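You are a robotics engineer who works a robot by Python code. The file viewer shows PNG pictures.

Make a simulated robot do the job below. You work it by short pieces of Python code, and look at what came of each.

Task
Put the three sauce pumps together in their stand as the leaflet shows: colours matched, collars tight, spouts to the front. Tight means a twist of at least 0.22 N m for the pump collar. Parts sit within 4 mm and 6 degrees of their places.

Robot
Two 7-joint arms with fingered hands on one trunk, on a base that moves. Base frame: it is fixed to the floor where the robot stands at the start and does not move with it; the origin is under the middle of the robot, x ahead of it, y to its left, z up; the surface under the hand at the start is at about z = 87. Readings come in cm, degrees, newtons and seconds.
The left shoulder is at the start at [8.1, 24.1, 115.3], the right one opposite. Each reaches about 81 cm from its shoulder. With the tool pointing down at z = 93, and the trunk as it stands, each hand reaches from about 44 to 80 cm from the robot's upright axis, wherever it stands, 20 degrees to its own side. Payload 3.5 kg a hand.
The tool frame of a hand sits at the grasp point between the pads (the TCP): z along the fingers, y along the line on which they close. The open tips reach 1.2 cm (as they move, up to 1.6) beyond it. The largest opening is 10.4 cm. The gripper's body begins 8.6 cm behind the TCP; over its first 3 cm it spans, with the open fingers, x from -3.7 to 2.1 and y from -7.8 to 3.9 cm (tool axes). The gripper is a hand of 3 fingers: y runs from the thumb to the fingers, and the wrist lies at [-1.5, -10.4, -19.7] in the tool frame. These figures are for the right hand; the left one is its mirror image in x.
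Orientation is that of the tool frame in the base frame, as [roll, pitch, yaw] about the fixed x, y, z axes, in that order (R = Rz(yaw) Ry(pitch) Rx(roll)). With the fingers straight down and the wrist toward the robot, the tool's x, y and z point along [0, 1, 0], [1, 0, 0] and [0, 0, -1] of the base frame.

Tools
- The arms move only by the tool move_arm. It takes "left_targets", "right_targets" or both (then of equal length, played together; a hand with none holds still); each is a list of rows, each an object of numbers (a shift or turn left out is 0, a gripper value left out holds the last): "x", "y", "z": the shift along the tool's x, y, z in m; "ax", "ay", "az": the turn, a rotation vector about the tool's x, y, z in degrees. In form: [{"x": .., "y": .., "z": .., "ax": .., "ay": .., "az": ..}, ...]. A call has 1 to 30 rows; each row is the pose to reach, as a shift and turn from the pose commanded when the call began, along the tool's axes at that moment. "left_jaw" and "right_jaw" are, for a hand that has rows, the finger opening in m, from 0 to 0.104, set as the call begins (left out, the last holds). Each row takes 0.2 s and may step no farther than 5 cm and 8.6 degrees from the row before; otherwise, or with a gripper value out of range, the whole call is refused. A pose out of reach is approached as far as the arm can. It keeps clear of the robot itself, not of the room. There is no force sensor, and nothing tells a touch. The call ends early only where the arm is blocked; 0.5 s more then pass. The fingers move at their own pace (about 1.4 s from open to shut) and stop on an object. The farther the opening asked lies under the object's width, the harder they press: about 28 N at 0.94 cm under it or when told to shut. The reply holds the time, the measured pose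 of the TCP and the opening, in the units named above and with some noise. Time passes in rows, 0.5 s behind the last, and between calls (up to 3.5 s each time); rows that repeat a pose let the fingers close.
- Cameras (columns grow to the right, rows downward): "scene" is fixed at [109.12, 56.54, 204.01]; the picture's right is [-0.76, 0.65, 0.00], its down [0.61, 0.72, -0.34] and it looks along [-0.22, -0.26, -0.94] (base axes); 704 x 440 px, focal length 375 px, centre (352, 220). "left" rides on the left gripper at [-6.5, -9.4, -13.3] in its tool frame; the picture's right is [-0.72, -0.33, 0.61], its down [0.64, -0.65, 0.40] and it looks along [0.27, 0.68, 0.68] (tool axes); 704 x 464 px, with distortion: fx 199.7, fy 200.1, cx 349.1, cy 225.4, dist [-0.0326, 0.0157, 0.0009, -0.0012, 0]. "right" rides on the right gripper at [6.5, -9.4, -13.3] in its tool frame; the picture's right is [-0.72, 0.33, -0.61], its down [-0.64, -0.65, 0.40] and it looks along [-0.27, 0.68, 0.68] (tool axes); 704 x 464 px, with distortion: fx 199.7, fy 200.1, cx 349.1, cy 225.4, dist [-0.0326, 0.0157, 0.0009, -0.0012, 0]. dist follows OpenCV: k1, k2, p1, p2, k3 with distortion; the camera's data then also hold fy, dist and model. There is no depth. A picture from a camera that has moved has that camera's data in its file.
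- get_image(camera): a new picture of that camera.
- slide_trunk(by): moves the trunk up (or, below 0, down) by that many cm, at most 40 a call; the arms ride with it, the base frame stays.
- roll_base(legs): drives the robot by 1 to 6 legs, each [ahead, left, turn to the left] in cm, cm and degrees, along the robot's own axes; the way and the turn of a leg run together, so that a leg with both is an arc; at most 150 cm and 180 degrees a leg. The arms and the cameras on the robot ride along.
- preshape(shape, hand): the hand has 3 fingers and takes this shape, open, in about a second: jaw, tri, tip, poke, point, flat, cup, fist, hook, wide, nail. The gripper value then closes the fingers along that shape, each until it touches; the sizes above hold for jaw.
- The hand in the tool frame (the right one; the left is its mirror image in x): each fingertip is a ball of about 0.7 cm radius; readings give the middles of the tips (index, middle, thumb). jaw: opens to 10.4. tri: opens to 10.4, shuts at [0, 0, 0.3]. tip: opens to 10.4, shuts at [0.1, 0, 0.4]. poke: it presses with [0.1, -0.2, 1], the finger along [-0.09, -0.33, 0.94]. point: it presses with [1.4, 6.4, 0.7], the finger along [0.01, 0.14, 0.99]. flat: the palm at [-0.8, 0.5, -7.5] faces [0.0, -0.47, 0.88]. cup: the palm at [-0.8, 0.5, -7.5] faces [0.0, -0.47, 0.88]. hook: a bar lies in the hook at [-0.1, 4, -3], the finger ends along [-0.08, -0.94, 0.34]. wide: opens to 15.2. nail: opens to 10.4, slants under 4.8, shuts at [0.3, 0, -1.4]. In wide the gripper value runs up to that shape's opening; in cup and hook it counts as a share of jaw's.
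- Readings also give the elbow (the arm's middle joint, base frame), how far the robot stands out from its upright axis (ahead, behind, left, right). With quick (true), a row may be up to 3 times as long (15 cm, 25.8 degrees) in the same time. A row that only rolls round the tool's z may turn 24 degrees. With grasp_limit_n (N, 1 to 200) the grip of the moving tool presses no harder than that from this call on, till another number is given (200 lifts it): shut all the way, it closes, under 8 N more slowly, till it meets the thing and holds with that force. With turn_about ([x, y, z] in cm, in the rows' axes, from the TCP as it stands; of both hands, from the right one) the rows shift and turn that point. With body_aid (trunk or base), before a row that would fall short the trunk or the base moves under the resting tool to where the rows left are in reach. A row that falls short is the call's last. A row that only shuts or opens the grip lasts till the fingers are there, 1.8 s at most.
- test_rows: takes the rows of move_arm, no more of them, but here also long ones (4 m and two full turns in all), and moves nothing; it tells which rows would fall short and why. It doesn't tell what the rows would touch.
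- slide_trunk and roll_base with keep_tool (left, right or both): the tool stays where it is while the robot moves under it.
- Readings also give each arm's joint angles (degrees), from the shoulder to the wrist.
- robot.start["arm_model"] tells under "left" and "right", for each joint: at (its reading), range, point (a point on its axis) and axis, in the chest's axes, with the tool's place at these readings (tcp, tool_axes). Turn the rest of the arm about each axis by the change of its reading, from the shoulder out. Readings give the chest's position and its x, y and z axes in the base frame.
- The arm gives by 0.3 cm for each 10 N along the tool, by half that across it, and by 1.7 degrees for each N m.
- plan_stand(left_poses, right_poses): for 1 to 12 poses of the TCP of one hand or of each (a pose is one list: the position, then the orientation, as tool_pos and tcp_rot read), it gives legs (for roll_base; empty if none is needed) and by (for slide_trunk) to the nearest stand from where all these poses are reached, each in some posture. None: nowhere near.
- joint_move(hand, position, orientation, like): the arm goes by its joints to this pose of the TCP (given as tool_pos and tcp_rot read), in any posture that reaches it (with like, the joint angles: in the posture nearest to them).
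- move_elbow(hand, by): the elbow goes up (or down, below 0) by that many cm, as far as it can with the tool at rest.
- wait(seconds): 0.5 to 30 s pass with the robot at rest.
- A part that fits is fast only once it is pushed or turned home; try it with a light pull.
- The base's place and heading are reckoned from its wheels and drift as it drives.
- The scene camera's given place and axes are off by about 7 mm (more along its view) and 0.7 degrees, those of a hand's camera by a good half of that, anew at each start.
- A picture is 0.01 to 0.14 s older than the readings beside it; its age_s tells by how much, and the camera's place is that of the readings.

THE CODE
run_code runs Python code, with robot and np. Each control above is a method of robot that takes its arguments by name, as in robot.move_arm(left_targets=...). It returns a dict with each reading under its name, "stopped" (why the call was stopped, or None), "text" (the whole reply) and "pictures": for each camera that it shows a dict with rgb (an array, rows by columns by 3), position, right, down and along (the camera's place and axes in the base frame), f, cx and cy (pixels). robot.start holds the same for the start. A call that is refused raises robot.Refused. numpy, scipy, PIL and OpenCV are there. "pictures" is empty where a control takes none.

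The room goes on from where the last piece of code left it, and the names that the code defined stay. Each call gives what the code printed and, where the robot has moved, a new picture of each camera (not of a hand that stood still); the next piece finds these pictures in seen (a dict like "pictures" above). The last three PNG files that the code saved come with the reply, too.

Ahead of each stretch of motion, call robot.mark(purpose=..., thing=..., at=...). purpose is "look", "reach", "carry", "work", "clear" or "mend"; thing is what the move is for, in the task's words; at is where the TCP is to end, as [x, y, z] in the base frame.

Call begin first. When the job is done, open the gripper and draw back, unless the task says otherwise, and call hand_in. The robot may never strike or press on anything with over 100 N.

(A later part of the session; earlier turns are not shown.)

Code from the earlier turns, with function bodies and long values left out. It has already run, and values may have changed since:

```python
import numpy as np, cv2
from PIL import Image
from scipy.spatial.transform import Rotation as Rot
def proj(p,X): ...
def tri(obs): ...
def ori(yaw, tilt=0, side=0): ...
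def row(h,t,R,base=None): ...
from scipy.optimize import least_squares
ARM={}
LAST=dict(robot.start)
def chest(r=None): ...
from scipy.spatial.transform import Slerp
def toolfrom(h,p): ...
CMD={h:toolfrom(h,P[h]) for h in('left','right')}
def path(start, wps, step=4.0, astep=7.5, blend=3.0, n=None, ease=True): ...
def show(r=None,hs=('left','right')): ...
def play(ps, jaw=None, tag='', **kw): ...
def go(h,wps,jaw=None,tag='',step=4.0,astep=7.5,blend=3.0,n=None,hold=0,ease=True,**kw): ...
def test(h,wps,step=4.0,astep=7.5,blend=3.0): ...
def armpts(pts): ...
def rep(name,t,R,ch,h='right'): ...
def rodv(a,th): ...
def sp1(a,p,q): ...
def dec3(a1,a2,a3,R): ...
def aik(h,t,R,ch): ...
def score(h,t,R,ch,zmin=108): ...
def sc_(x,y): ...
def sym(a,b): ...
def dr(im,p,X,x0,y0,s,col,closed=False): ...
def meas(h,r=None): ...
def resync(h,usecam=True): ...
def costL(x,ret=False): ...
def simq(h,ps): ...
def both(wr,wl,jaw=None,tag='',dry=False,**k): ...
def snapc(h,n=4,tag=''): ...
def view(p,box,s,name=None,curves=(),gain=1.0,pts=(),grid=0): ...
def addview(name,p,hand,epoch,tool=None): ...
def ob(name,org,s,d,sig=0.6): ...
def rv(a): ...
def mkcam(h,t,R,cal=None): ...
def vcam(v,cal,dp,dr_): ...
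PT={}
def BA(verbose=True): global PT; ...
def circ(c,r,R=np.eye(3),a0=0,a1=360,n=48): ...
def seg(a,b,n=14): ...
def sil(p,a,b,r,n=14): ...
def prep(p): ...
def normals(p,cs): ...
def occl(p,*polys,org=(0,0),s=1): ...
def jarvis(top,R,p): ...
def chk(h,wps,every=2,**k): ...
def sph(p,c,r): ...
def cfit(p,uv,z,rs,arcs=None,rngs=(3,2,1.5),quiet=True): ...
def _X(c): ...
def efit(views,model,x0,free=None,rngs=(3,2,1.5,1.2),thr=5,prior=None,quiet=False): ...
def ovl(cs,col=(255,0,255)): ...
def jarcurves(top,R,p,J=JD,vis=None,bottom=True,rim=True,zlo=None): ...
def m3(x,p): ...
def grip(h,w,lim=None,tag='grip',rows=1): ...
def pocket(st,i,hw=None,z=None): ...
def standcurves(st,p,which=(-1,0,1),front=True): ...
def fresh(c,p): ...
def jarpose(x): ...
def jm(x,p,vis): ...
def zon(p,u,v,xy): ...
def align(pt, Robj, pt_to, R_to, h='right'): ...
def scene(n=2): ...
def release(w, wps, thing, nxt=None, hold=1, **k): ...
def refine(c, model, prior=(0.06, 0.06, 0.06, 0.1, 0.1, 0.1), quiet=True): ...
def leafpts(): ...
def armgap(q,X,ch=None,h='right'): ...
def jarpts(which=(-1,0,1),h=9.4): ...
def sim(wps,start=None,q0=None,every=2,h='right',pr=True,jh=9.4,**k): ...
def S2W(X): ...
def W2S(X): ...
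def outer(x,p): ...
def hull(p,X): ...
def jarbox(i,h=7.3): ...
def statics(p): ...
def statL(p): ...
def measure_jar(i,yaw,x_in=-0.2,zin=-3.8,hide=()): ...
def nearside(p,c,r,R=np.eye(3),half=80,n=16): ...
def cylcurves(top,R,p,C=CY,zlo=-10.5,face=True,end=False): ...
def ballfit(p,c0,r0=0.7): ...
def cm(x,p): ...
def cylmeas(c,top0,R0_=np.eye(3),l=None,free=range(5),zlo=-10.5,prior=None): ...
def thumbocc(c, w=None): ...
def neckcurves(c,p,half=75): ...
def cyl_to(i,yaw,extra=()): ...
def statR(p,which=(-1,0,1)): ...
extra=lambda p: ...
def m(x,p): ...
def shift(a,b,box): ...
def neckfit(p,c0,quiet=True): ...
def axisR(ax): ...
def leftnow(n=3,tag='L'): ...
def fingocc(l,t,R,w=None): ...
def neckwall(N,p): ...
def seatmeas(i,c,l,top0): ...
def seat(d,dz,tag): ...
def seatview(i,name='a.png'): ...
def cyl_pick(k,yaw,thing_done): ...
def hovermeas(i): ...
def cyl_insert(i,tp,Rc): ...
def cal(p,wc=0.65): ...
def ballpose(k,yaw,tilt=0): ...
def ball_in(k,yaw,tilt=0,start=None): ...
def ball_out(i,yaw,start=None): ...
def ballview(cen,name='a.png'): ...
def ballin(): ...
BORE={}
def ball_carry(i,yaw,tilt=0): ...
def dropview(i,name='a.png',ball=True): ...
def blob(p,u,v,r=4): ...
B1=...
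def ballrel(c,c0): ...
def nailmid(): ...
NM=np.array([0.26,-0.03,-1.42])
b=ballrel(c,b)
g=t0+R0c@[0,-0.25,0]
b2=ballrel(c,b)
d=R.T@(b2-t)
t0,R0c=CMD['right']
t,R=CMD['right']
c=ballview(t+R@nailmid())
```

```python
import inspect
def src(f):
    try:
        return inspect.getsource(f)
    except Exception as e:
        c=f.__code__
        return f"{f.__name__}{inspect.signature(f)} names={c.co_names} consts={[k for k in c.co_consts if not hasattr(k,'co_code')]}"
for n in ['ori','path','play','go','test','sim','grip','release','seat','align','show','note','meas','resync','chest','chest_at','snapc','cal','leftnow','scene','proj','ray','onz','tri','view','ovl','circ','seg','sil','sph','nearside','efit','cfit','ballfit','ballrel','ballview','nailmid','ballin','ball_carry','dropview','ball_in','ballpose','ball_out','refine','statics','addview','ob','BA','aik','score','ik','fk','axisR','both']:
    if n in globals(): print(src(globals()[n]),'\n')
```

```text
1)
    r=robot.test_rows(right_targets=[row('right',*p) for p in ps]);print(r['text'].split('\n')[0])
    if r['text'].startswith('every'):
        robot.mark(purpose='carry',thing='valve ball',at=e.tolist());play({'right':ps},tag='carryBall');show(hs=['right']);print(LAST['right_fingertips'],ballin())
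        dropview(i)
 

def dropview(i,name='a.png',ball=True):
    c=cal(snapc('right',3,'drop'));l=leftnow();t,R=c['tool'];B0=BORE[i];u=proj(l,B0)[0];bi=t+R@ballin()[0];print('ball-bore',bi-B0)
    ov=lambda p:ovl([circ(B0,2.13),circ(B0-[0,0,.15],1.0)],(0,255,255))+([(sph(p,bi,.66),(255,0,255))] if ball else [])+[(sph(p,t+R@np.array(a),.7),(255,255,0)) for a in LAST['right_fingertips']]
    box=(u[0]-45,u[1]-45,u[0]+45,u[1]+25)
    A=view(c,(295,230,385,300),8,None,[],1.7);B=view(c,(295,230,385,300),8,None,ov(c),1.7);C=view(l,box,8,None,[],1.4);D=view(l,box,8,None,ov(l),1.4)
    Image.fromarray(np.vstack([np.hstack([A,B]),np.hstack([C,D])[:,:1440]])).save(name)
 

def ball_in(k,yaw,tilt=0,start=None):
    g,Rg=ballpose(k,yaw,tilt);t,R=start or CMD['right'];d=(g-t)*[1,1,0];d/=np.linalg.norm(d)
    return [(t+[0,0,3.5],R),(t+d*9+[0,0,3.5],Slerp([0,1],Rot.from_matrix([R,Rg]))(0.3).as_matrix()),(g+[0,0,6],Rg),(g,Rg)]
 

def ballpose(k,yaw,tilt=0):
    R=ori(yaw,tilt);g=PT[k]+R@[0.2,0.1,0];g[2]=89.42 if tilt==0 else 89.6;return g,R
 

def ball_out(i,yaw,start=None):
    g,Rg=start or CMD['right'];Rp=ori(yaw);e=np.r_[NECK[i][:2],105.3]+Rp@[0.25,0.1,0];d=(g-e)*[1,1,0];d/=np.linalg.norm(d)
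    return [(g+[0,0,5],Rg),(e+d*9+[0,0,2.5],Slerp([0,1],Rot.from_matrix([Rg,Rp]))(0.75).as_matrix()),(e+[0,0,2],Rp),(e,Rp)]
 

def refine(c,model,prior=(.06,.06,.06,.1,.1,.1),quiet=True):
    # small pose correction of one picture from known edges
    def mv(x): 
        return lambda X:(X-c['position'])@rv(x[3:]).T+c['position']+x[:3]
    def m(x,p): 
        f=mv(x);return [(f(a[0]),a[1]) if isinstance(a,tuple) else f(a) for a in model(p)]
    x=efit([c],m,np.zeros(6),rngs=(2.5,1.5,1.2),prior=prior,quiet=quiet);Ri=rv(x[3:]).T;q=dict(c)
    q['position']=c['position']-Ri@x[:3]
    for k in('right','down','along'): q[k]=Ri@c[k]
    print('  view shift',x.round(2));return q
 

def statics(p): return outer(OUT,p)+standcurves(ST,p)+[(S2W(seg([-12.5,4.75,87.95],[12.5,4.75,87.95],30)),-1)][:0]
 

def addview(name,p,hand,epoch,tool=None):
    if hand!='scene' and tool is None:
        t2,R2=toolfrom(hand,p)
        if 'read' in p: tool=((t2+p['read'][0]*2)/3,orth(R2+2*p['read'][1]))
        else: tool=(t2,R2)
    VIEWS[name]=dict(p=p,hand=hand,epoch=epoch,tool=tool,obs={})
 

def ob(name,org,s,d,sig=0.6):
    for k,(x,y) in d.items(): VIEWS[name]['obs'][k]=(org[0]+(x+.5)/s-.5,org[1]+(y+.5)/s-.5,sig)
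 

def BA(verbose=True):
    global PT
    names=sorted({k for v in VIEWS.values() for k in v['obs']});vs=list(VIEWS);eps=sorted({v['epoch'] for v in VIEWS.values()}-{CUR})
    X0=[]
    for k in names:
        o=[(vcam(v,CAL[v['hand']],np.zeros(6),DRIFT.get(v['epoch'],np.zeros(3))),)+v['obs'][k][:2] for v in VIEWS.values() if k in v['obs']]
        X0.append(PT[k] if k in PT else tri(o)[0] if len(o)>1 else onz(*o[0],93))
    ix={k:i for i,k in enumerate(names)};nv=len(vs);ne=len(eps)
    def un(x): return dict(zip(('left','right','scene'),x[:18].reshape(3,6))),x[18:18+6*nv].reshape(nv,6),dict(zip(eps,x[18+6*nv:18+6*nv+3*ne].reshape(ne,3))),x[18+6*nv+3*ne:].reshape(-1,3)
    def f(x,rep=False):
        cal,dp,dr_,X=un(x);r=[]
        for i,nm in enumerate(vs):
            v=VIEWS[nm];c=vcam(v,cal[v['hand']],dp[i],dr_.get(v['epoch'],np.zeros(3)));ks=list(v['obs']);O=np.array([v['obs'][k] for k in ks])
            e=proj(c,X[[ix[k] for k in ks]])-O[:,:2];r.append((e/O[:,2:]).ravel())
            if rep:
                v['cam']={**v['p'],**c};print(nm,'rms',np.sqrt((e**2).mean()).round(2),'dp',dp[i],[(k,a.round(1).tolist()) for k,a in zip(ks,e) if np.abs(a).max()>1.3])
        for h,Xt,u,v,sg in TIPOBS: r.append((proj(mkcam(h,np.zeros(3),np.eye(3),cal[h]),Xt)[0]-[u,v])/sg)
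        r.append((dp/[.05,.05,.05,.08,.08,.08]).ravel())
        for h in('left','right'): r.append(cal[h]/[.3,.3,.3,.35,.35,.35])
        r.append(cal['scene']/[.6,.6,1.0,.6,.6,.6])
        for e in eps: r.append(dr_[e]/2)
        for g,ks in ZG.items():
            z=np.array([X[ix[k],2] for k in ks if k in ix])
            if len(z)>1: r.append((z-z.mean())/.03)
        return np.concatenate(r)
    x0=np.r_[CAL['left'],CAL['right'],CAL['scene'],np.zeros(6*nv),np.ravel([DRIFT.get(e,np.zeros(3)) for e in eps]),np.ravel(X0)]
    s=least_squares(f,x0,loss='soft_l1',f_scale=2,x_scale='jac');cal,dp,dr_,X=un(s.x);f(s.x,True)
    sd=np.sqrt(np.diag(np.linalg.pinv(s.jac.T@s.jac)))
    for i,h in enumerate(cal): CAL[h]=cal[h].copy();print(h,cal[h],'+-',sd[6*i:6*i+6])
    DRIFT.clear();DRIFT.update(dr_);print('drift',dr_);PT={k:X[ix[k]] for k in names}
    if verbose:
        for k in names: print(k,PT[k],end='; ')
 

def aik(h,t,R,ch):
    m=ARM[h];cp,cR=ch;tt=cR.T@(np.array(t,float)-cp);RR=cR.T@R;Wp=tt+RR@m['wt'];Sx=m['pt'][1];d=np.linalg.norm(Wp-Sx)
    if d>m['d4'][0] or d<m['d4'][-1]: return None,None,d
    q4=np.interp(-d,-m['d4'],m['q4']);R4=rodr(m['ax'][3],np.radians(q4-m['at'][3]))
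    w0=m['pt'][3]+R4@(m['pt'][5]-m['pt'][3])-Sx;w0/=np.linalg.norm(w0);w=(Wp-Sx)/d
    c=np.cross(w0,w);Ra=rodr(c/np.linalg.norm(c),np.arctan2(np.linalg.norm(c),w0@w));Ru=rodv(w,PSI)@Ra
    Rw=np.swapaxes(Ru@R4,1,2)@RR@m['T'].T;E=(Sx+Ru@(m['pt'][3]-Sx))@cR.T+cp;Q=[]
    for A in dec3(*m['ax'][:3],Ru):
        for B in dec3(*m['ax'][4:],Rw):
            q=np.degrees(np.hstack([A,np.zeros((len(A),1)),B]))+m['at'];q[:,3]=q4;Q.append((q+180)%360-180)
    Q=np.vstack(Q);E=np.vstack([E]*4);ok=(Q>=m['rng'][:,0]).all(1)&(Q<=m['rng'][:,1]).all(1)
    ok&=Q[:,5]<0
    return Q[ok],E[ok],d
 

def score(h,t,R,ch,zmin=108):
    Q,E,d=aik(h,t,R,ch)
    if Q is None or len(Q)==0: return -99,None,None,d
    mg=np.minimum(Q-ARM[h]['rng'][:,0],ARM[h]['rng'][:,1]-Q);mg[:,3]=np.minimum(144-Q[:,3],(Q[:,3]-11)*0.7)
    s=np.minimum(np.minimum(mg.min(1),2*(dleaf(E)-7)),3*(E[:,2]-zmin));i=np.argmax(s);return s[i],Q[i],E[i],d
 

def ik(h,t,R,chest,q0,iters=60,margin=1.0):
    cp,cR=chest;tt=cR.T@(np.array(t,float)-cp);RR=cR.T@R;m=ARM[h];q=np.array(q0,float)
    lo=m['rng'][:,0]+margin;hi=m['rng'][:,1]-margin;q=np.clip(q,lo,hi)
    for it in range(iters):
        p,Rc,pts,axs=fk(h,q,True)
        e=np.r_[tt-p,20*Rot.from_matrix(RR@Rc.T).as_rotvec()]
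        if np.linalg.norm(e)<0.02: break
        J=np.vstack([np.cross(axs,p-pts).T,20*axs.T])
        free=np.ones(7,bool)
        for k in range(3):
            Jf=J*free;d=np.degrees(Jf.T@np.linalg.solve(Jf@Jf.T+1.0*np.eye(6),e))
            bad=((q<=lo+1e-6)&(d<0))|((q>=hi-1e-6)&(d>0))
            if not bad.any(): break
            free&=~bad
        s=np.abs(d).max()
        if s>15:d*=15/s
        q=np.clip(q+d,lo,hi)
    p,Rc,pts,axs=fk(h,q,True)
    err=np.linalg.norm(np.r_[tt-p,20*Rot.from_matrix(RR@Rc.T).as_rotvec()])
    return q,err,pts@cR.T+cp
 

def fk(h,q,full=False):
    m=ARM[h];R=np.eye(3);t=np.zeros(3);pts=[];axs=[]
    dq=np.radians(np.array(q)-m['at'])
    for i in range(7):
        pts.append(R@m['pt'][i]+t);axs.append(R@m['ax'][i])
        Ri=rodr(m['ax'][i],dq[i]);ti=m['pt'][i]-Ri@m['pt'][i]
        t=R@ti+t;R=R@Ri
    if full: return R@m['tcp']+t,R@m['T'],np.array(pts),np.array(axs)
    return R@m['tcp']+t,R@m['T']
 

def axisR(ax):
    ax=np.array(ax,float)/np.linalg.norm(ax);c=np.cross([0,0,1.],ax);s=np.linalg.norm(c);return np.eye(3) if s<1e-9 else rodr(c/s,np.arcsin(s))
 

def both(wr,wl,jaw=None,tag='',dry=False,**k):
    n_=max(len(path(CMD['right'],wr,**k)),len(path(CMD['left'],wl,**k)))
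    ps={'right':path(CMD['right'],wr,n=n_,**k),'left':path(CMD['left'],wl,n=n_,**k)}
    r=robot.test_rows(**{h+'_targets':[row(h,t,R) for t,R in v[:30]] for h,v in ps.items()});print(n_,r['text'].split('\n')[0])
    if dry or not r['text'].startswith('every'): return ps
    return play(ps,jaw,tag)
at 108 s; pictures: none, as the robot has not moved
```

```python
def ballin():
    I,M,T=np.array(LAST['right_fingertips']);return (I+T)/2+[-0.03,0.0,0.03],np.linalg.norm(I-T)/2
print(LAST['right_fingertips'],ballin())
def ball_carry(i,yaw,tilt=0,lift=True,run=True):
    g,Rg=CMD['right'];Rp=ori(yaw,tilt);bi,r_=ballin();print('ball in tool',bi,r_);e=BORE[i]+[0,0,1.05]-Rp@bi;d=(g-e)*[1,1,0];d/=np.linalg.norm(d)
    s=(g+[0,0,1.6],Rg) if lift else (g,Rg)
    w=[(s[0]+[0,0,5],Rg),(e+d*10+[0,0,4.0],Slerp([0,1],Rot.from_matrix([Rg,Rp]))(0.75).as_matrix()),(e+[0,0,2.6],Rp),(e,Rp)]
    ps=([(g+[0,0,.8],Rg),s] if lift else [])+path(s,w,blend=2.5,step=3.5);ps.append(ps[-1]);sim(w,blend=2.5,pr=False,jh=10.1)
    r=robot.test_rows(right_targets=[row('right',*p) for p in ps]);print(len(ps),r['text'].split('\n')[0])
    if r['text'].startswith('every') and run:
        robot.mark(purpose='carry',thing='valve ball',at=e.tolist());play({'right':ps},tag='carryBall');show(hs=['right']);print(LAST['right_fingertips'],ballin())
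        dropview(i)
ball_carry(1,112,lift=False)
```

```text
[[0.38, 1.05, -1.33], [-0.86, -0.39, -5.71], [0.29, -1.42, -1.56]] (array([ 0.3 , -0.18, -1.42]), np.float64(1.241158732797703))
ball in tool [ 0.3  -0.18 -1.42] 1.241158732797703
rows 14 max err 0.01 min leaf 9.3 min jars 14.5 min margin 11.0 q end [ 83. 100. -76. 133.  92. -52.   0.]
17 every row is in reach
t 111.2 stopped: None
  right [57.79, 53.25, 103.71] [179.8, -0.1, -157.9] w 0.84 q [84.2, 99.8, -75.3, 133.0, 92.7, -53.2, 0.8] elbow [71.43, 17.15, 123.3] | cmd [ 58.12  53.13 103.64]
[[0.37, 0.99, -1.27], [-0.86, -0.39, -5.71], [0.29, -1.42, -1.56]] (array([ 0.3 , -0.21, -1.39]), np.float64(1.2143516788805457))
  left drift [ 0.01  0.01 -0.02 -0.01  0.02  0.02] 5
ball-bore [-0.1   0.    1.04]
at 111 s; pictures: scene, right, a.png
```

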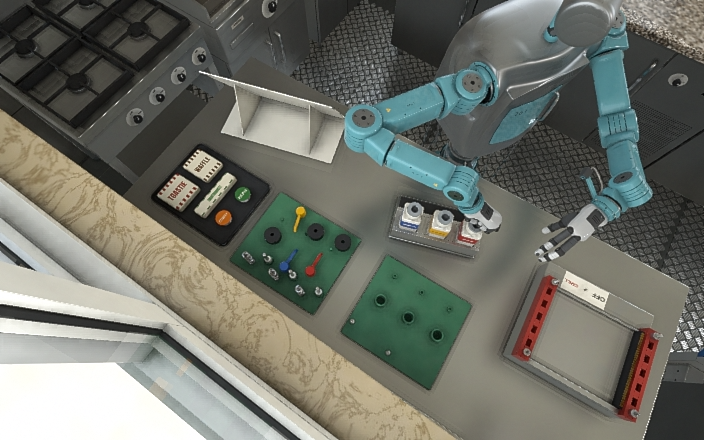

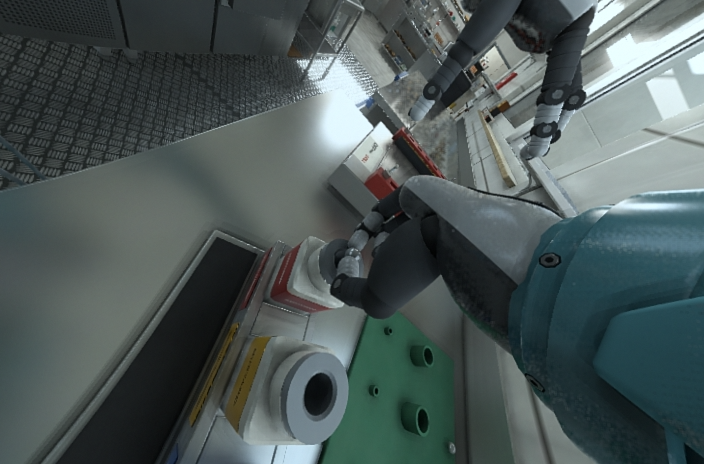

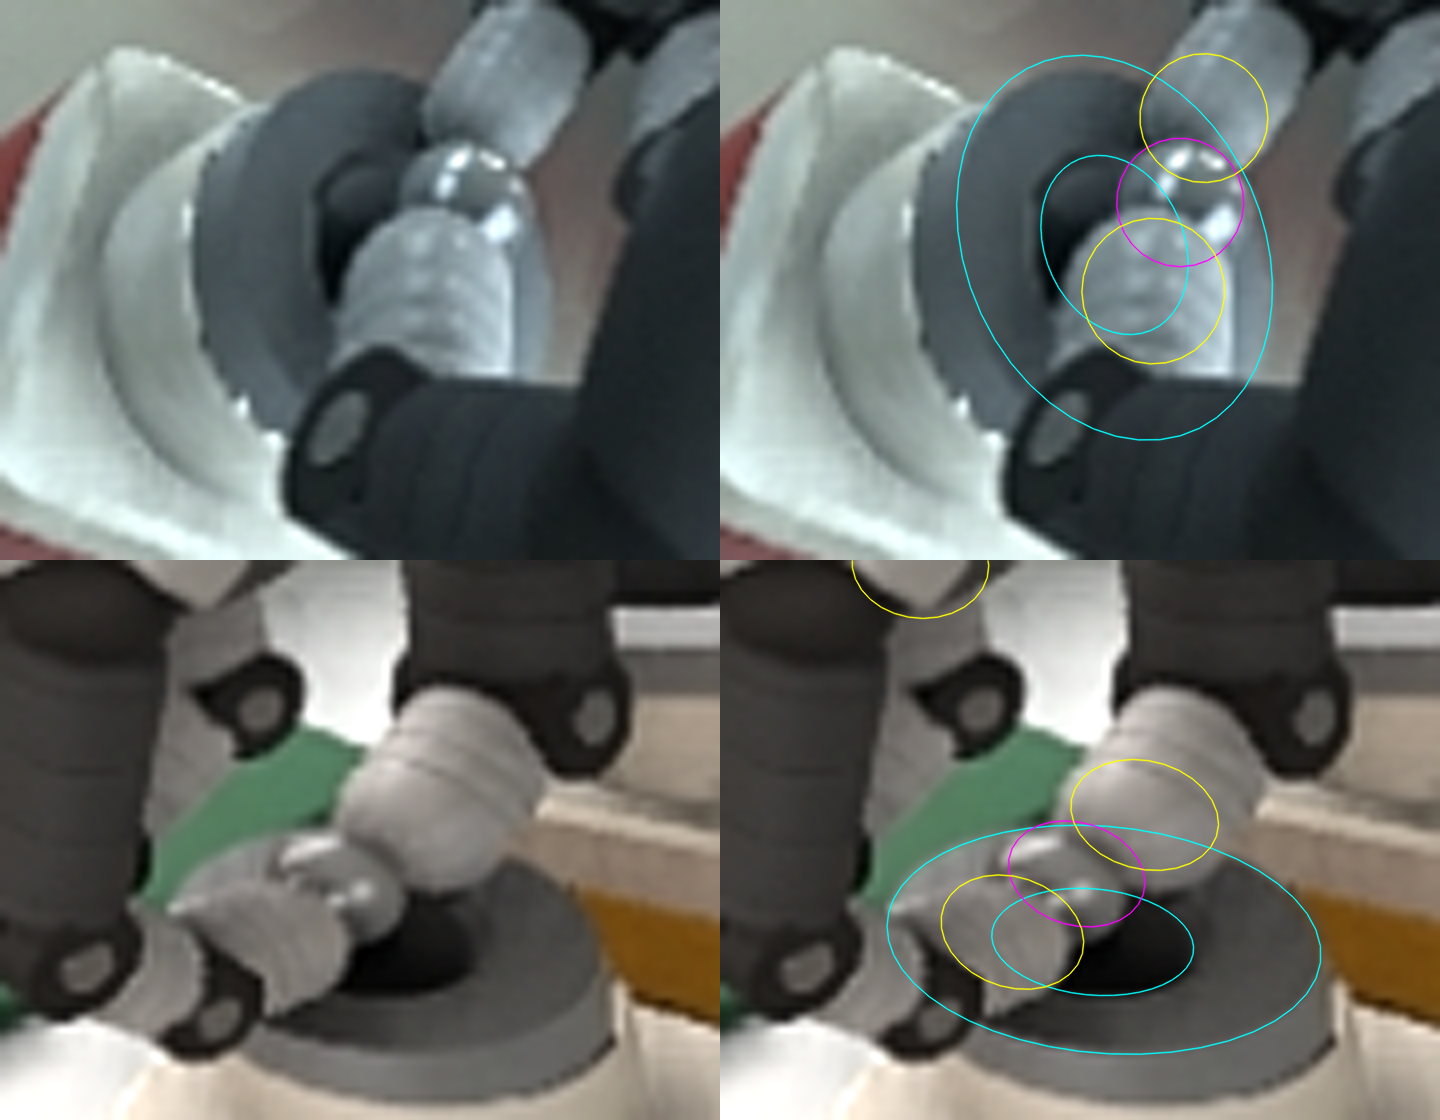

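```python
c=cal(snapc('right',4,'drop'));l=leftnow(4);t,R=c['tool'];B0=BORE[1]
# flange in right view
xf=efit([c],lambda x,p:[circ([x[0],x[1],B0[2]],2.13,a0=a0,a1=a1) for a0,a1 in [(100,290)]]+[circ([x[0],x[1],B0[2]-.15],1.0,a0=130,a1=240)],B0[:2])
print('flange in right cam',xf-B0[:2])
u=proj(l,B0)[0];box=(int(u[0]-45),int(u[1]-45))
cc=dict(c);cc['position']=c['position']-np.r_[xf-B0[:2],0]
X,e=tri([(cc,295+464/8-.5,230+205/8-.5),(l,box[0]+338/8-.5,box[1]+330/8-.5)]);print(X-B0,e)
bi=t+R@ballin()[0]
A=view(cc,(295,230,385,300),8,None,ovl([circ(B0,2.13),circ(B0-[0,0,.15],1.0)],(0,255,255))+[(sph(cc,X,.66),(255,0,255))],1.7);B=view(l,(box[0],box[1],box[0]+90,box[1]+70),8,None,ovl([circ(B0,2.13),circ(B0-[0,0,.15],1.0)],(0,255,255))+[(sph(l,X,.66),(255,0,255))],1.4)
Image.fromarray(np.hstack([A,B])).save('a.png')
print(toolfrom('right',c)[0],meas('right')[0],CMD['right'][0])
```

```text
left drift [ 0.01  0.01 -0.02 -0.01  0.02  0.01] 5
fit [57.79, 52.8] n 49 mad 0.16 sd [0.02, 0.05]
flange in right cam [-0.11 -0.04]
[0.04 0.22 0.81] [0.07, 0.07]
[ 58.26  52.57 103.86] [ 57.79  53.25 103.71] [ 58.12  53.13 103.64]
at 111 s; pictures: a.png
```

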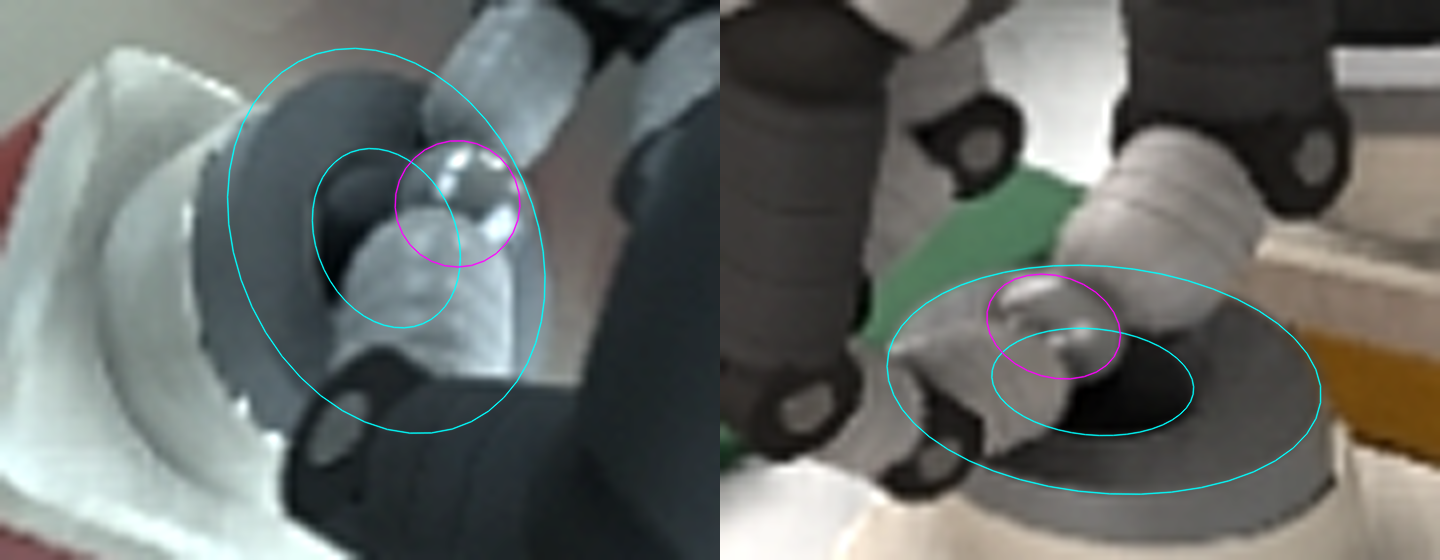

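```python
def ptfit(c,org,s,items,x0=np.zeros(3),zs=0.08):
    # items: (curve, [(x,y) in enlarged picture]); gives the shift of the curves
    def f(x):
        r=[]
        for X,ps in items:
            uv=proj(c,X+x)
            for q in ps:
                q=np.array(org)+(np.array(q)+.5)/s-.5;r.append(np.linalg.norm(uv-q,axis=1).min())
        return np.r_[r,x[2]/zs*0.4]
    so=least_squares(f,x0+1e-3,diff_step=None,x_scale=0.1,jac='3-point');print('ptfit',so.x.round(2),so.fun.round(1));return so.x
d=ptfit(c,(295,230),8,[(circ(B0,2.13,n=2000),[(385,71),(330,77),(550,300),(543,250),(545,345)]),(circ(B0-[0,0,.15],1.0,n=2000),[(370,163),(318,230),(335,300)])])
cc=dict(c);cc['position']=c['position']-d
X,e=tri([(cc,295+464/8-.5,230+205/8-.5),(l,box[0]+338/8-.5,box[1]+330/8-.5)]);print(X-B0,e)
A=view(cc,(295,230,385,300),8,None,ovl([circ(B0,2.13),circ(B0-[0,0,.6],2.13),circ(B0-[0,0,.15],1.0)],(0,255,255))+[(sph(cc,X,.66),(255,0,255))],1.7);B=view(l,(box[0],box[1],box[0]+90,box[1]+70),8,None,ovl([circ(B0,2.13),circ(B0-[0,0,.15],1.0)],(0,255,255))+[(sph(l,X,.66),(255,0,255))],1.4)
Image.fromarray(np.hstack([A,B])).save('a.png')
```

```text
ptfit [ 0.11 -0.1  -0.05] [ 0.1  0.7  0.   0.2  0.1  0.7  0.   0.1 -0.2]
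[-0.14  0.26  0.92] [0.02, 0.02]
at 111 s; pictures: a.png
```

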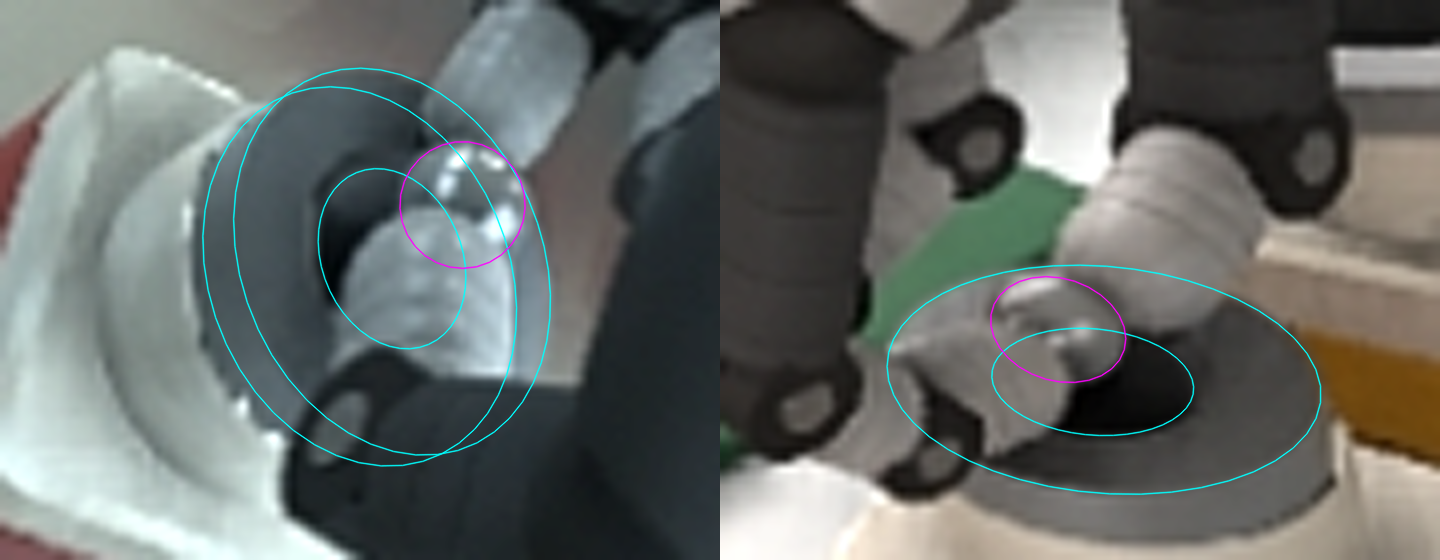

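```python
t,R=CMD['right']
robot.mark(purpose='clear',thing='valve ball',at=[float(a) for a in t])
r=play({'right':[(t,R)]},{'right':2.4},'release')
show(hs=['right']);print(LAST['right_fingertips'])
dropview(1)
```

```text
t 112.5 stopped: None
  right [57.91, 53.2, 103.77] [179.7, -0.1, -158.0] w 2.47 q [84.2, 100.0, -75.3, 133.1, 92.8, -53.1, 0.6] elbow [71.15, 17.08, 123.38] | cmd [ 58.12  53.13 103.64]
[[0.34, 1.94, -1.36], [-0.84, -0.33, -4.73], [0.29, -2.04, -1.56]]
  left drift [ 0.01  0.   -0.01 -0.01  0.03  0.01] 5
ball-bore [-0.11  0.16  1.1 ]
at 113 s; pictures: scene, right, a.png
```

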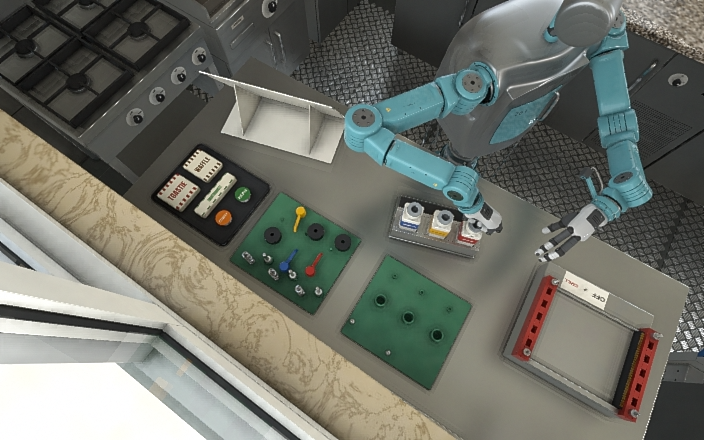

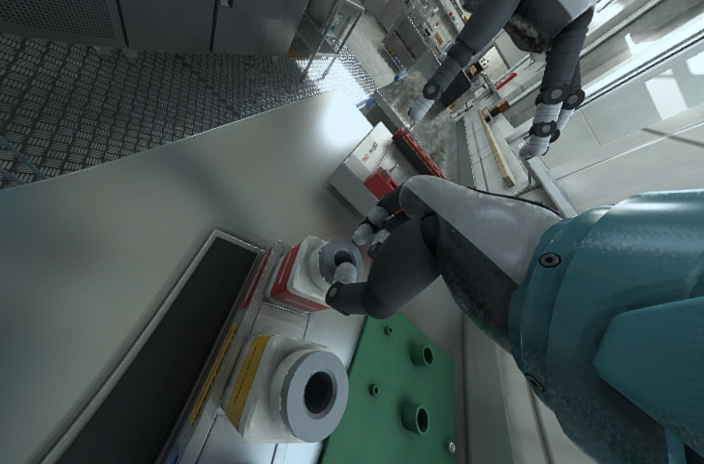

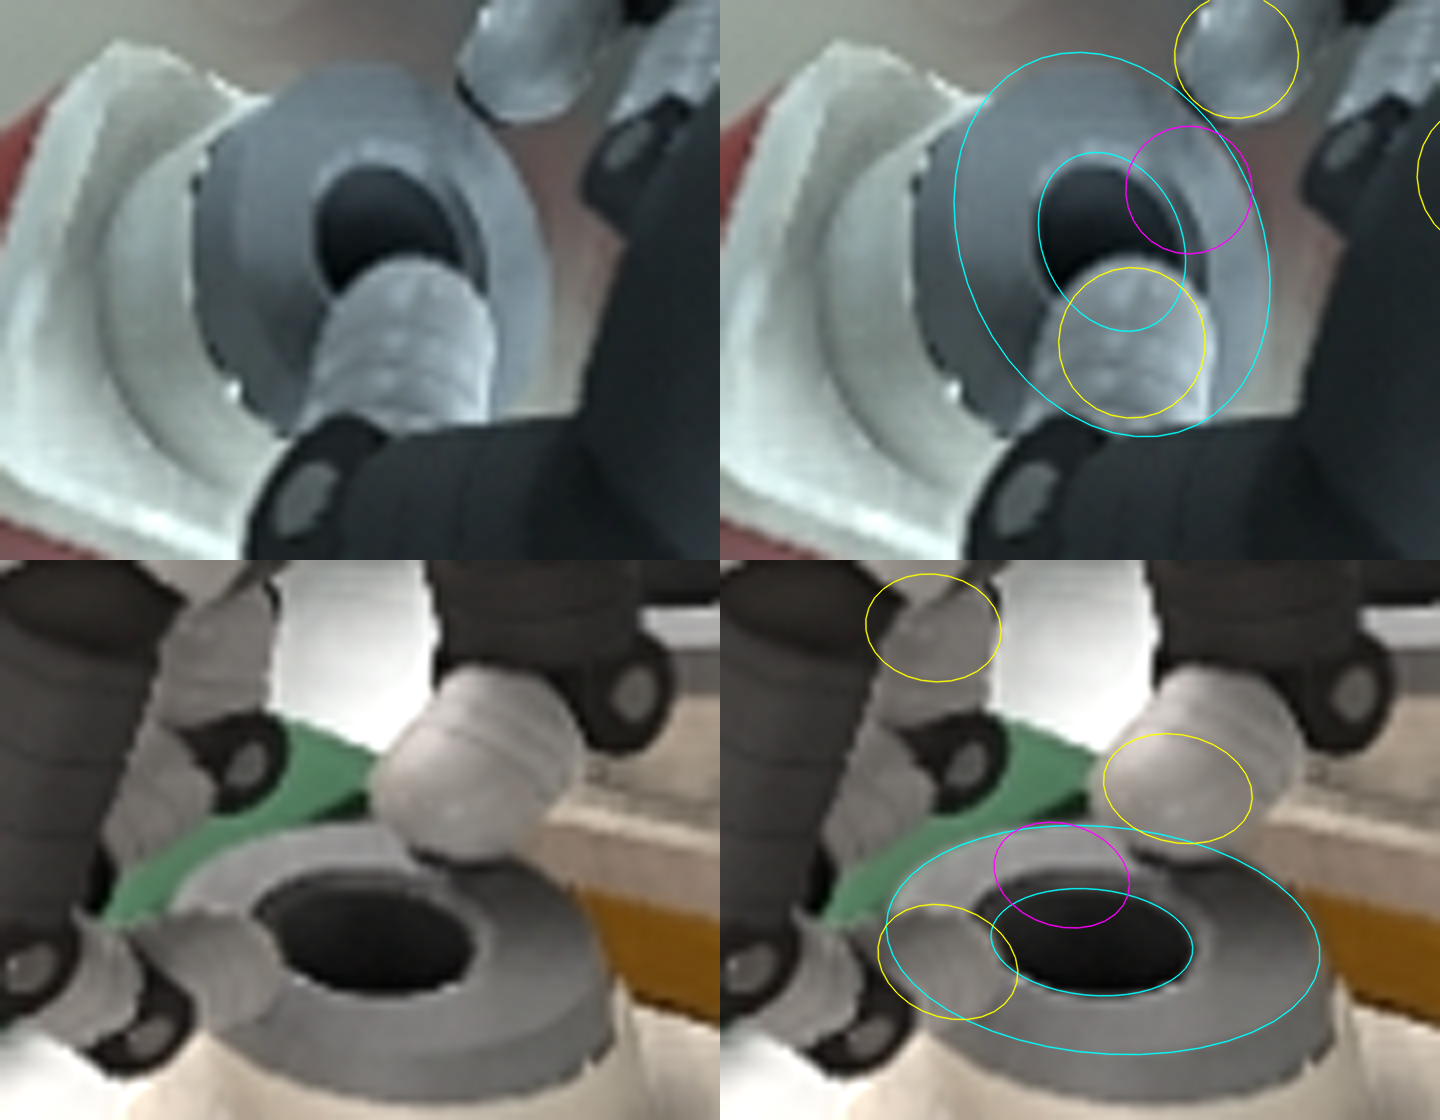

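```python
NM=np.array([0.28,-0.05,-1.45])
ch=chest()
for k in('ball2','ball3'):
  for tilt,side in [(0,0),(4,0),(8,0),(11,0),(14,0),(17,0),(5,10),(5,-10),(5,15),(5,-15),(8,-12),(8,12)]:
    best=None
    for yaw in range(-30,120,5):
        R=ori(yaw,tilt,side);g=PT[k]-R@NM+[0,0,-0.05];s,q,E,d=score('right',g,R,ch)
        if best is None or d<best[0]: best=(d,yaw,s,q)
    print(k,tilt,side,np.round(best[0],1),best[1],np.round(best[2],1),None if best[3] is None else best[3].round(0))
print(ARM['right']['d4'][[0,-1]],ARM['right']['rng'])
```

```text
ball2 0 0 55.5 15 25.0 [ 87.  35. 117.  47. -81. -34. -29.]
ball2 4 0 54.6 15 29.1 [  78.   78. -105.   53.   66.  -34.   64.]
ball2 8 0 53.7 15 31.7 [  78.   79. -106.   57.   55.  -33.   76.]
ball2 11 0 53.1 15 31.8 [  78.   80. -106.   60.   46.  -33.   85.]
ball2 14 0 52.6 15 31.8 [  77.   81. -107.   62.   38.  -34.   93.]
ball2 17 0 52.1 15 31.6 [  76.   81. -108.   64.   30.  -35.  101.]
ball2 5 10 53.7 0 31.7 [  79.   79. -106.   57.   57.  -36.   91.]
ball2 5 -10 54.4 30 29.8 [  79.   78. -105.   54.   63.  -32.   50.]
ball2 5 15 53.3 -5 31.8 [  77.   80. -105.   59.   53.  -35.  102.]
ball2 5 -15 54.2 35 30.6 [  80.   78. -106.   55.   60.  -32.   48.]
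ball2 8 -12 53.7 30 31.7 [  79.   79. -107.   57.   52.  -32.   61.]
ball2 8 12 53.1 0 31.8 [  77.   81. -106.   60.   48.  -35.  100.]
ball3 0 0 59.7 25 -99 None
ball3 4 0 58.7 25 -99 None
ball3 8 0 57.9 25 10.0 [ 59.  49. -29.  25.  30. -40.  32.]
ball3 11 0 57.2 25 15.4 [ 79.  27. 107.  33. -74. -25. -19.]
ball3 14 0 56.7 25 18.9 [ 83.  26. 119.  38. -73. -18. -34.]
ball3 17 0 56.2 25 21.6 [  83.   60. -119.   42.   47.  -25.   88.]
ball3 5 10 57.9 10 9.3 [ 60.  49. -29.  24.  29. -43.  50.]
ball3 5 -10 58.6 40 -99 None
ball3 5 15 57.5 5 13.8 [ 76.  28.  99.  31. -74. -31.  13.]
ball3 5 -15 58.3 50 -99 None
ball3 8 -12 57.8 45 10.3 [ 70.  31.  78.  26. -45. -35. -33.]
ball3 8 12 57.2 10 15.8 [ 79.  27. 107.  34. -77. -26.   1.]
[58.28 23.5 ] [[ -66.  170.]
 [ -23.  147.]
 [-147.  147.]
 [   2.  144.]
 [-164.  164.]
 [-115.  115.]
 [-172.  172.]]
at 113 s; pictures: none, as the robot has not moved
```

```python
def ballpose(k,yaw,tilt=0,side=0,z=88.80):
    R=ori(yaw,tilt,side);return np.r_[PT[k][:2],z]-R@NM,R
def ball_in(k,yaw,tilt=0,side=0,up=1.6,start=None):
    g,Rg=ballpose(k,yaw,tilt,side);t,R=start or CMD['right'];d=(g-t)*[1,1,0];d/=np.linalg.norm(d)
    return [(t+[0,0,3.5],R),(t+d*9+[0,0,3.5],Slerp([0,1],Rot.from_matrix([R,Rg]))(0.3).as_matrix()),(g+[0,0,7],Rg),(g+[0,0,up],Rg)]
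for a in [(30,8,0),(22,8,6),(28,9,4)]:
    w=ball_in('ball3',*a,up=0);sim(w,pr=a[0]==22,jh=10.1);test('right',w)
```

```text
rows 16 max err 0.02 min leaf 11.7 min jars 3.1 min margin 12.0 q end [ 71.  55. -80.  25.  70. -30.  33.]
16 every row is in reach
   [ 58.1  53.1 105.5] [ 86. 100. -73. 132.  95. -57.   0.] 0.0 [ 73.  -5. 123.] leaf 12.2 jars 16.2
   [ 61.7  54.  107.1] [ 87. 101. -71. 129.  92. -58.   8.] 0.0 [ 73.  -6. 123.] leaf 11.7 jars 17.2
   [ 66.4  55.2 107. ] [ 86. 102. -72. 125.  84. -57.  20.] 0.0 [ 73.  -6. 123.] leaf 11.5 jars 16.4
   [ 72.8  56.8 104.8] [ 83. 101. -75. 117.  75. -52.  29.] 0.0 [ 73.  -5. 123.] leaf 11.9 jars 13.7
   [ 79.6  58.5 102. ] [ 81.  96. -79. 105.  67. -48.  39.] 0.0 [ 74.  -4. 123.] leaf 13.4 jars 11.9
   [86.5 60.3 99.3] [ 80.  89. -81.  91.  61. -46.  48.] 0.0 [ 76.  -0. 121.] leaf 15.7 jars 12.3
   [93.3 62.  96.6] [ 78.  79. -82.  70.  58. -44.  55.] 0.01 [ 77.   4. 120.] leaf 19.4 jars 11.0
   [98.7 63.3 92.9] [ 76.  65. -82.  43.  61. -39.  53.] 0.0 [ 78.  11. 117.] leaf 24.4 jars 6.5
   [99.  63.4 87.3] [ 70.  57. -82.  29.  67. -31.  48.] 0.02 [ 77.  15. 114.] leaf 26.4 jars 3.1
rows 17 max err 0.02 min leaf 11.5 min jars 3.1 min margin 12.0 q end [ 70.  57. -82.  29.  67. -31.  48.]
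17 every row is in reach
rows 16 max err 0.01 min leaf 11.5 min jars 3.1 min margin 12.0 q end [ 70.  58. -82.  29.  71. -28.  39.]
16 every row is in reach
at 113 s; pictures: scene
```

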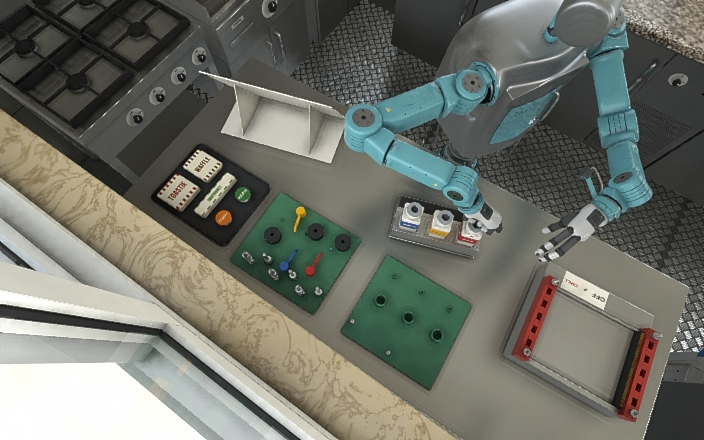

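```python
print({k:v.round(1).tolist() for k,v in PT.items()})
w=ball_in('ball3',24,8,5,up=3.0);g,Rg=ballpose('ball3',24,8,5)
robot.mark(purpose='reach',thing='valve ball',at=g.tolist())
go('right',w,tag='toBall3',hold=1);show(hs=['right'])
print('gap jars',armgap(np.array(LAST['right_joint angles']),jarpts(h=10.1)))
sim([(g,Rg)],jh=10.1)
c=ballview(PT['ball3']);b=ballrel(c,PT['ball3']);print(b,b-PT['ball3'],c['tool'][0]-CMD['right'][0])
```

```text
{'bBL': [69.1, 42.2, 93.8], 'bBR': [72.5, 37.4, 93.8], 'bFL': [64.4, 38.9, 93.8], 'bFR': [67.8, 34.1, 93.8], 'ball1': [95.9, 49.3, 88.8], 'ball2': [101.1, 50.0, 88.8], 'ball3': [98.7, 63.4, 88.8], 'col1': [88.0, 29.3, 90.3], 'col2': [92.4, 21.0, 90.3], 'col3': [103.7, 13.4, 90.3], 'cyl1': [90.7, 50.7, 102.3], 'cyl2': [87.7, 59.8, 102.2], 'cyl3': [84.7, 68.8, 102.3], 'hold1': [90.7, 50.7, 91.1], 'jarB': [99.0, 56.0, 102.9], 'jarR': [81.9, 51.5, 102.9], 'jarY': [93.6, 69.2, 102.9], 'mAfl': [108.9, 40.9, 87.5], 'mAfr': [119.0, 10.8, 87.9], 'mAnl': [82.7, 31.9, 87.3], 'mAnr': [92.5, 2.1, 87.8], 'mBfl': [96.2, 78.5, 87.4], 'mBfr': [105.5, 50.0, 87.8], 'mBnl': [69.9, 69.4, 87.7], 'mBnr': [79.4, 41.2, 87.5], 'neck-1': [68.4, 38.2, 103.0], 'neck0': [63.1, 45.5, 103.0], 'neck1': [57.9, 52.7, 103.0], 'rBL': [58.6, 56.9, 93.8], 'rBR': [62.0, 52.1, 93.8], 'rFL': [53.9, 53.6, 93.8], 'rFR': [57.3, 48.8, 93.8], 'ring1': [82.1, 47.9, 88.9], 'ring2': [79.1, 56.9, 88.9], 'ring3': [76.2, 65.9, 88.9], 'sLB': [58.6, 58.7, 93.8], 'sLF': [52.2, 54.2, 93.8], 'sRB': [74.1, 36.9, 93.8], 'sRF': [67.8, 32.4, 93.8], 'trLF': [47.2, 50.1, 88.3], 'trRF': [62.4, 29.0, 88.3], 'yBL': [63.9, 49.5, 93.8], 'yBR': [67.2, 44.8, 93.8], 'yFL': [59.1, 46.3, 93.8], 'yFR': [62.5, 41.5, 93.8]}
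t 116.2 stopped: None
  right [98.73, 63.32, 90.25] [172.0, -5.0, 114.8] w 2.49 q [73.2, 62.4, -82.1, 37.8, 63.7, -34.7, 49.6] elbow [69.83, 35.37, 115.97] | cmd [98.97 63.36 90.35]
gap jars 5.134027013298784
   [99.  63.4 87.4] [ 70.  56. -81.  27.  69. -30.  43.] 0.01 [ 77.  15. 114.] leaf 26.6 jars 3.1
rows 1 max err 0.01 min leaf 26.6 min jars 3.1 min margin 25.0 q end [ 70.  56. -81.  27.  69. -30.  43.]
[98.62 63.33 88.84] [-0.06 -0.07  0.  ] [-0.1  -0.04 -0.03]
at 116 s; pictures: scene, right, a.png
```

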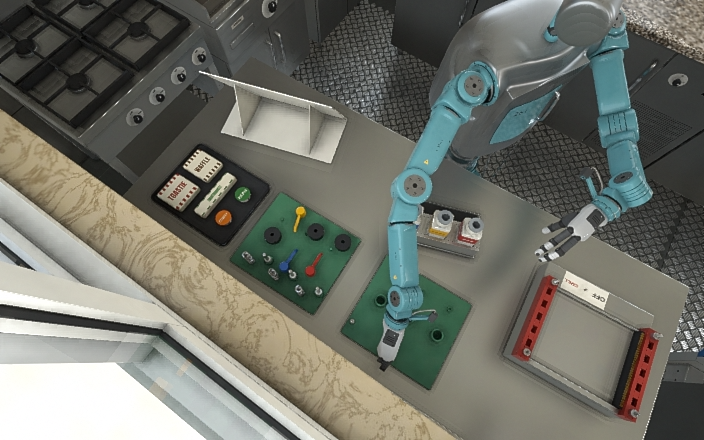

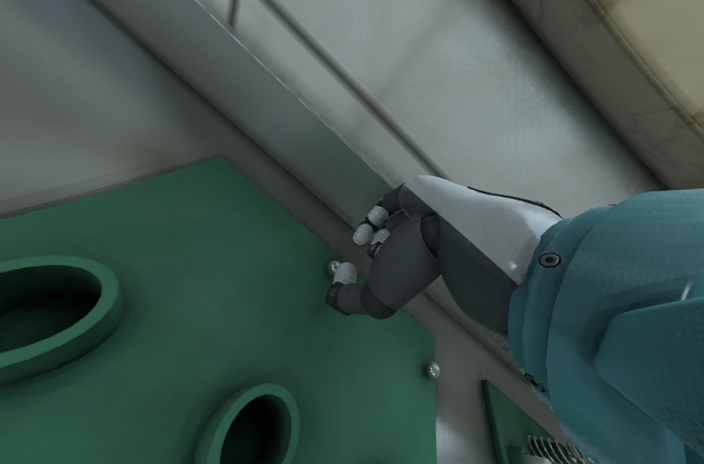

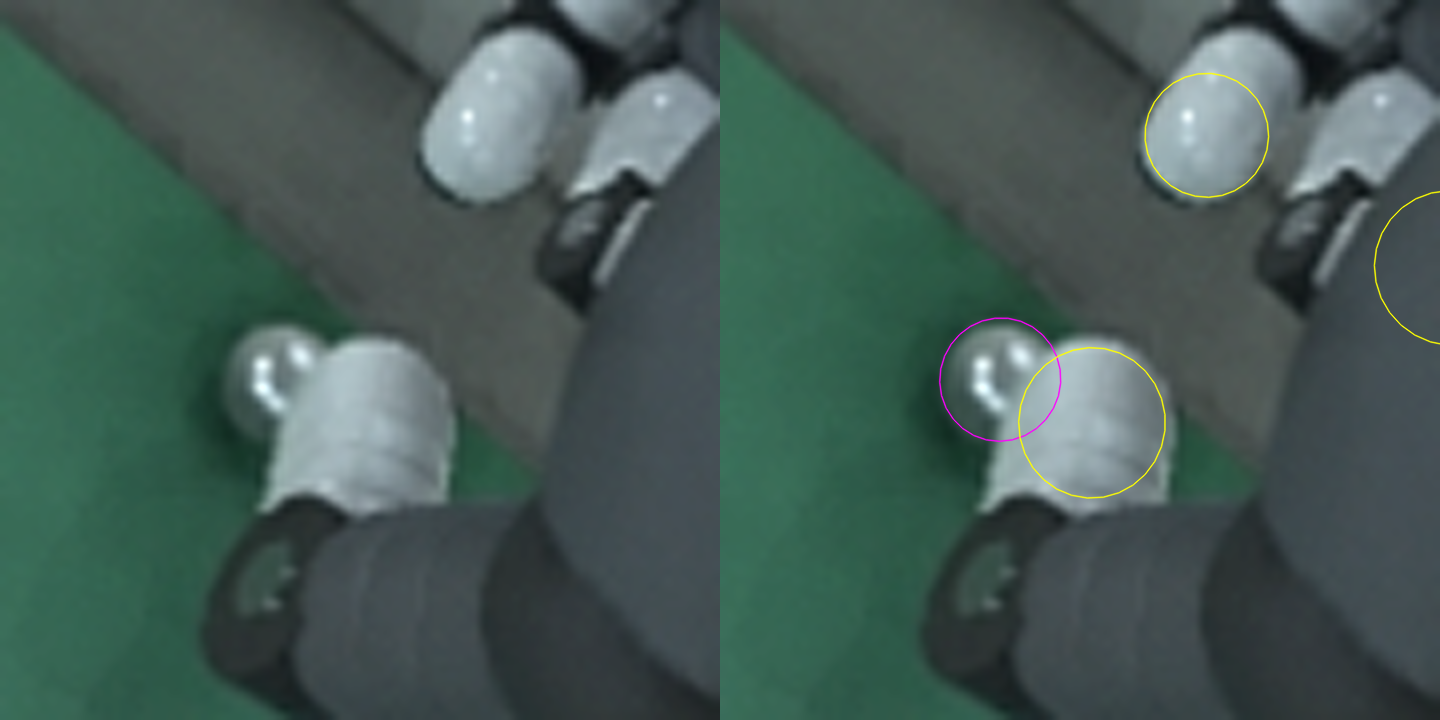

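```python
R16=c
g=g+[0.04,-0.03,0.03]
t,R=CMD['right'];play({'right':[(g+[0,0,1.7],Rg),(g+[0,0,.6],Rg),(g,Rg)]},tag='downBall');show(hs=['right']);print(LAST['right_fingertips'])
c=ballview(PT['ball3']);b=ballrel(c,PT['ball3']);t,R=c['tool'];print('ball in tool',R.T@(b-t),'mid',nailmid())
```

```text
t 117.3 stopped: None
  right [98.93, 63.4, 87.56] [171.9, -5.0, 114.6] w 2.5 q [69.8, 57.6, -80.5, 29.3, 67.6, -30.6, 45.0] elbow [68.88, 36.85, 113.78] | cmd [99.01 63.33 87.38]
[[0.25, 2.01, -1.41], [-0.89, -0.4, -4.67], [0.26, -1.92, -1.62]]
ball in tool [ 0.3  -0.24 -1.44] mid [ 0.26  0.1  -1.52]
at 117 s; pictures: scene, right, a.png
```

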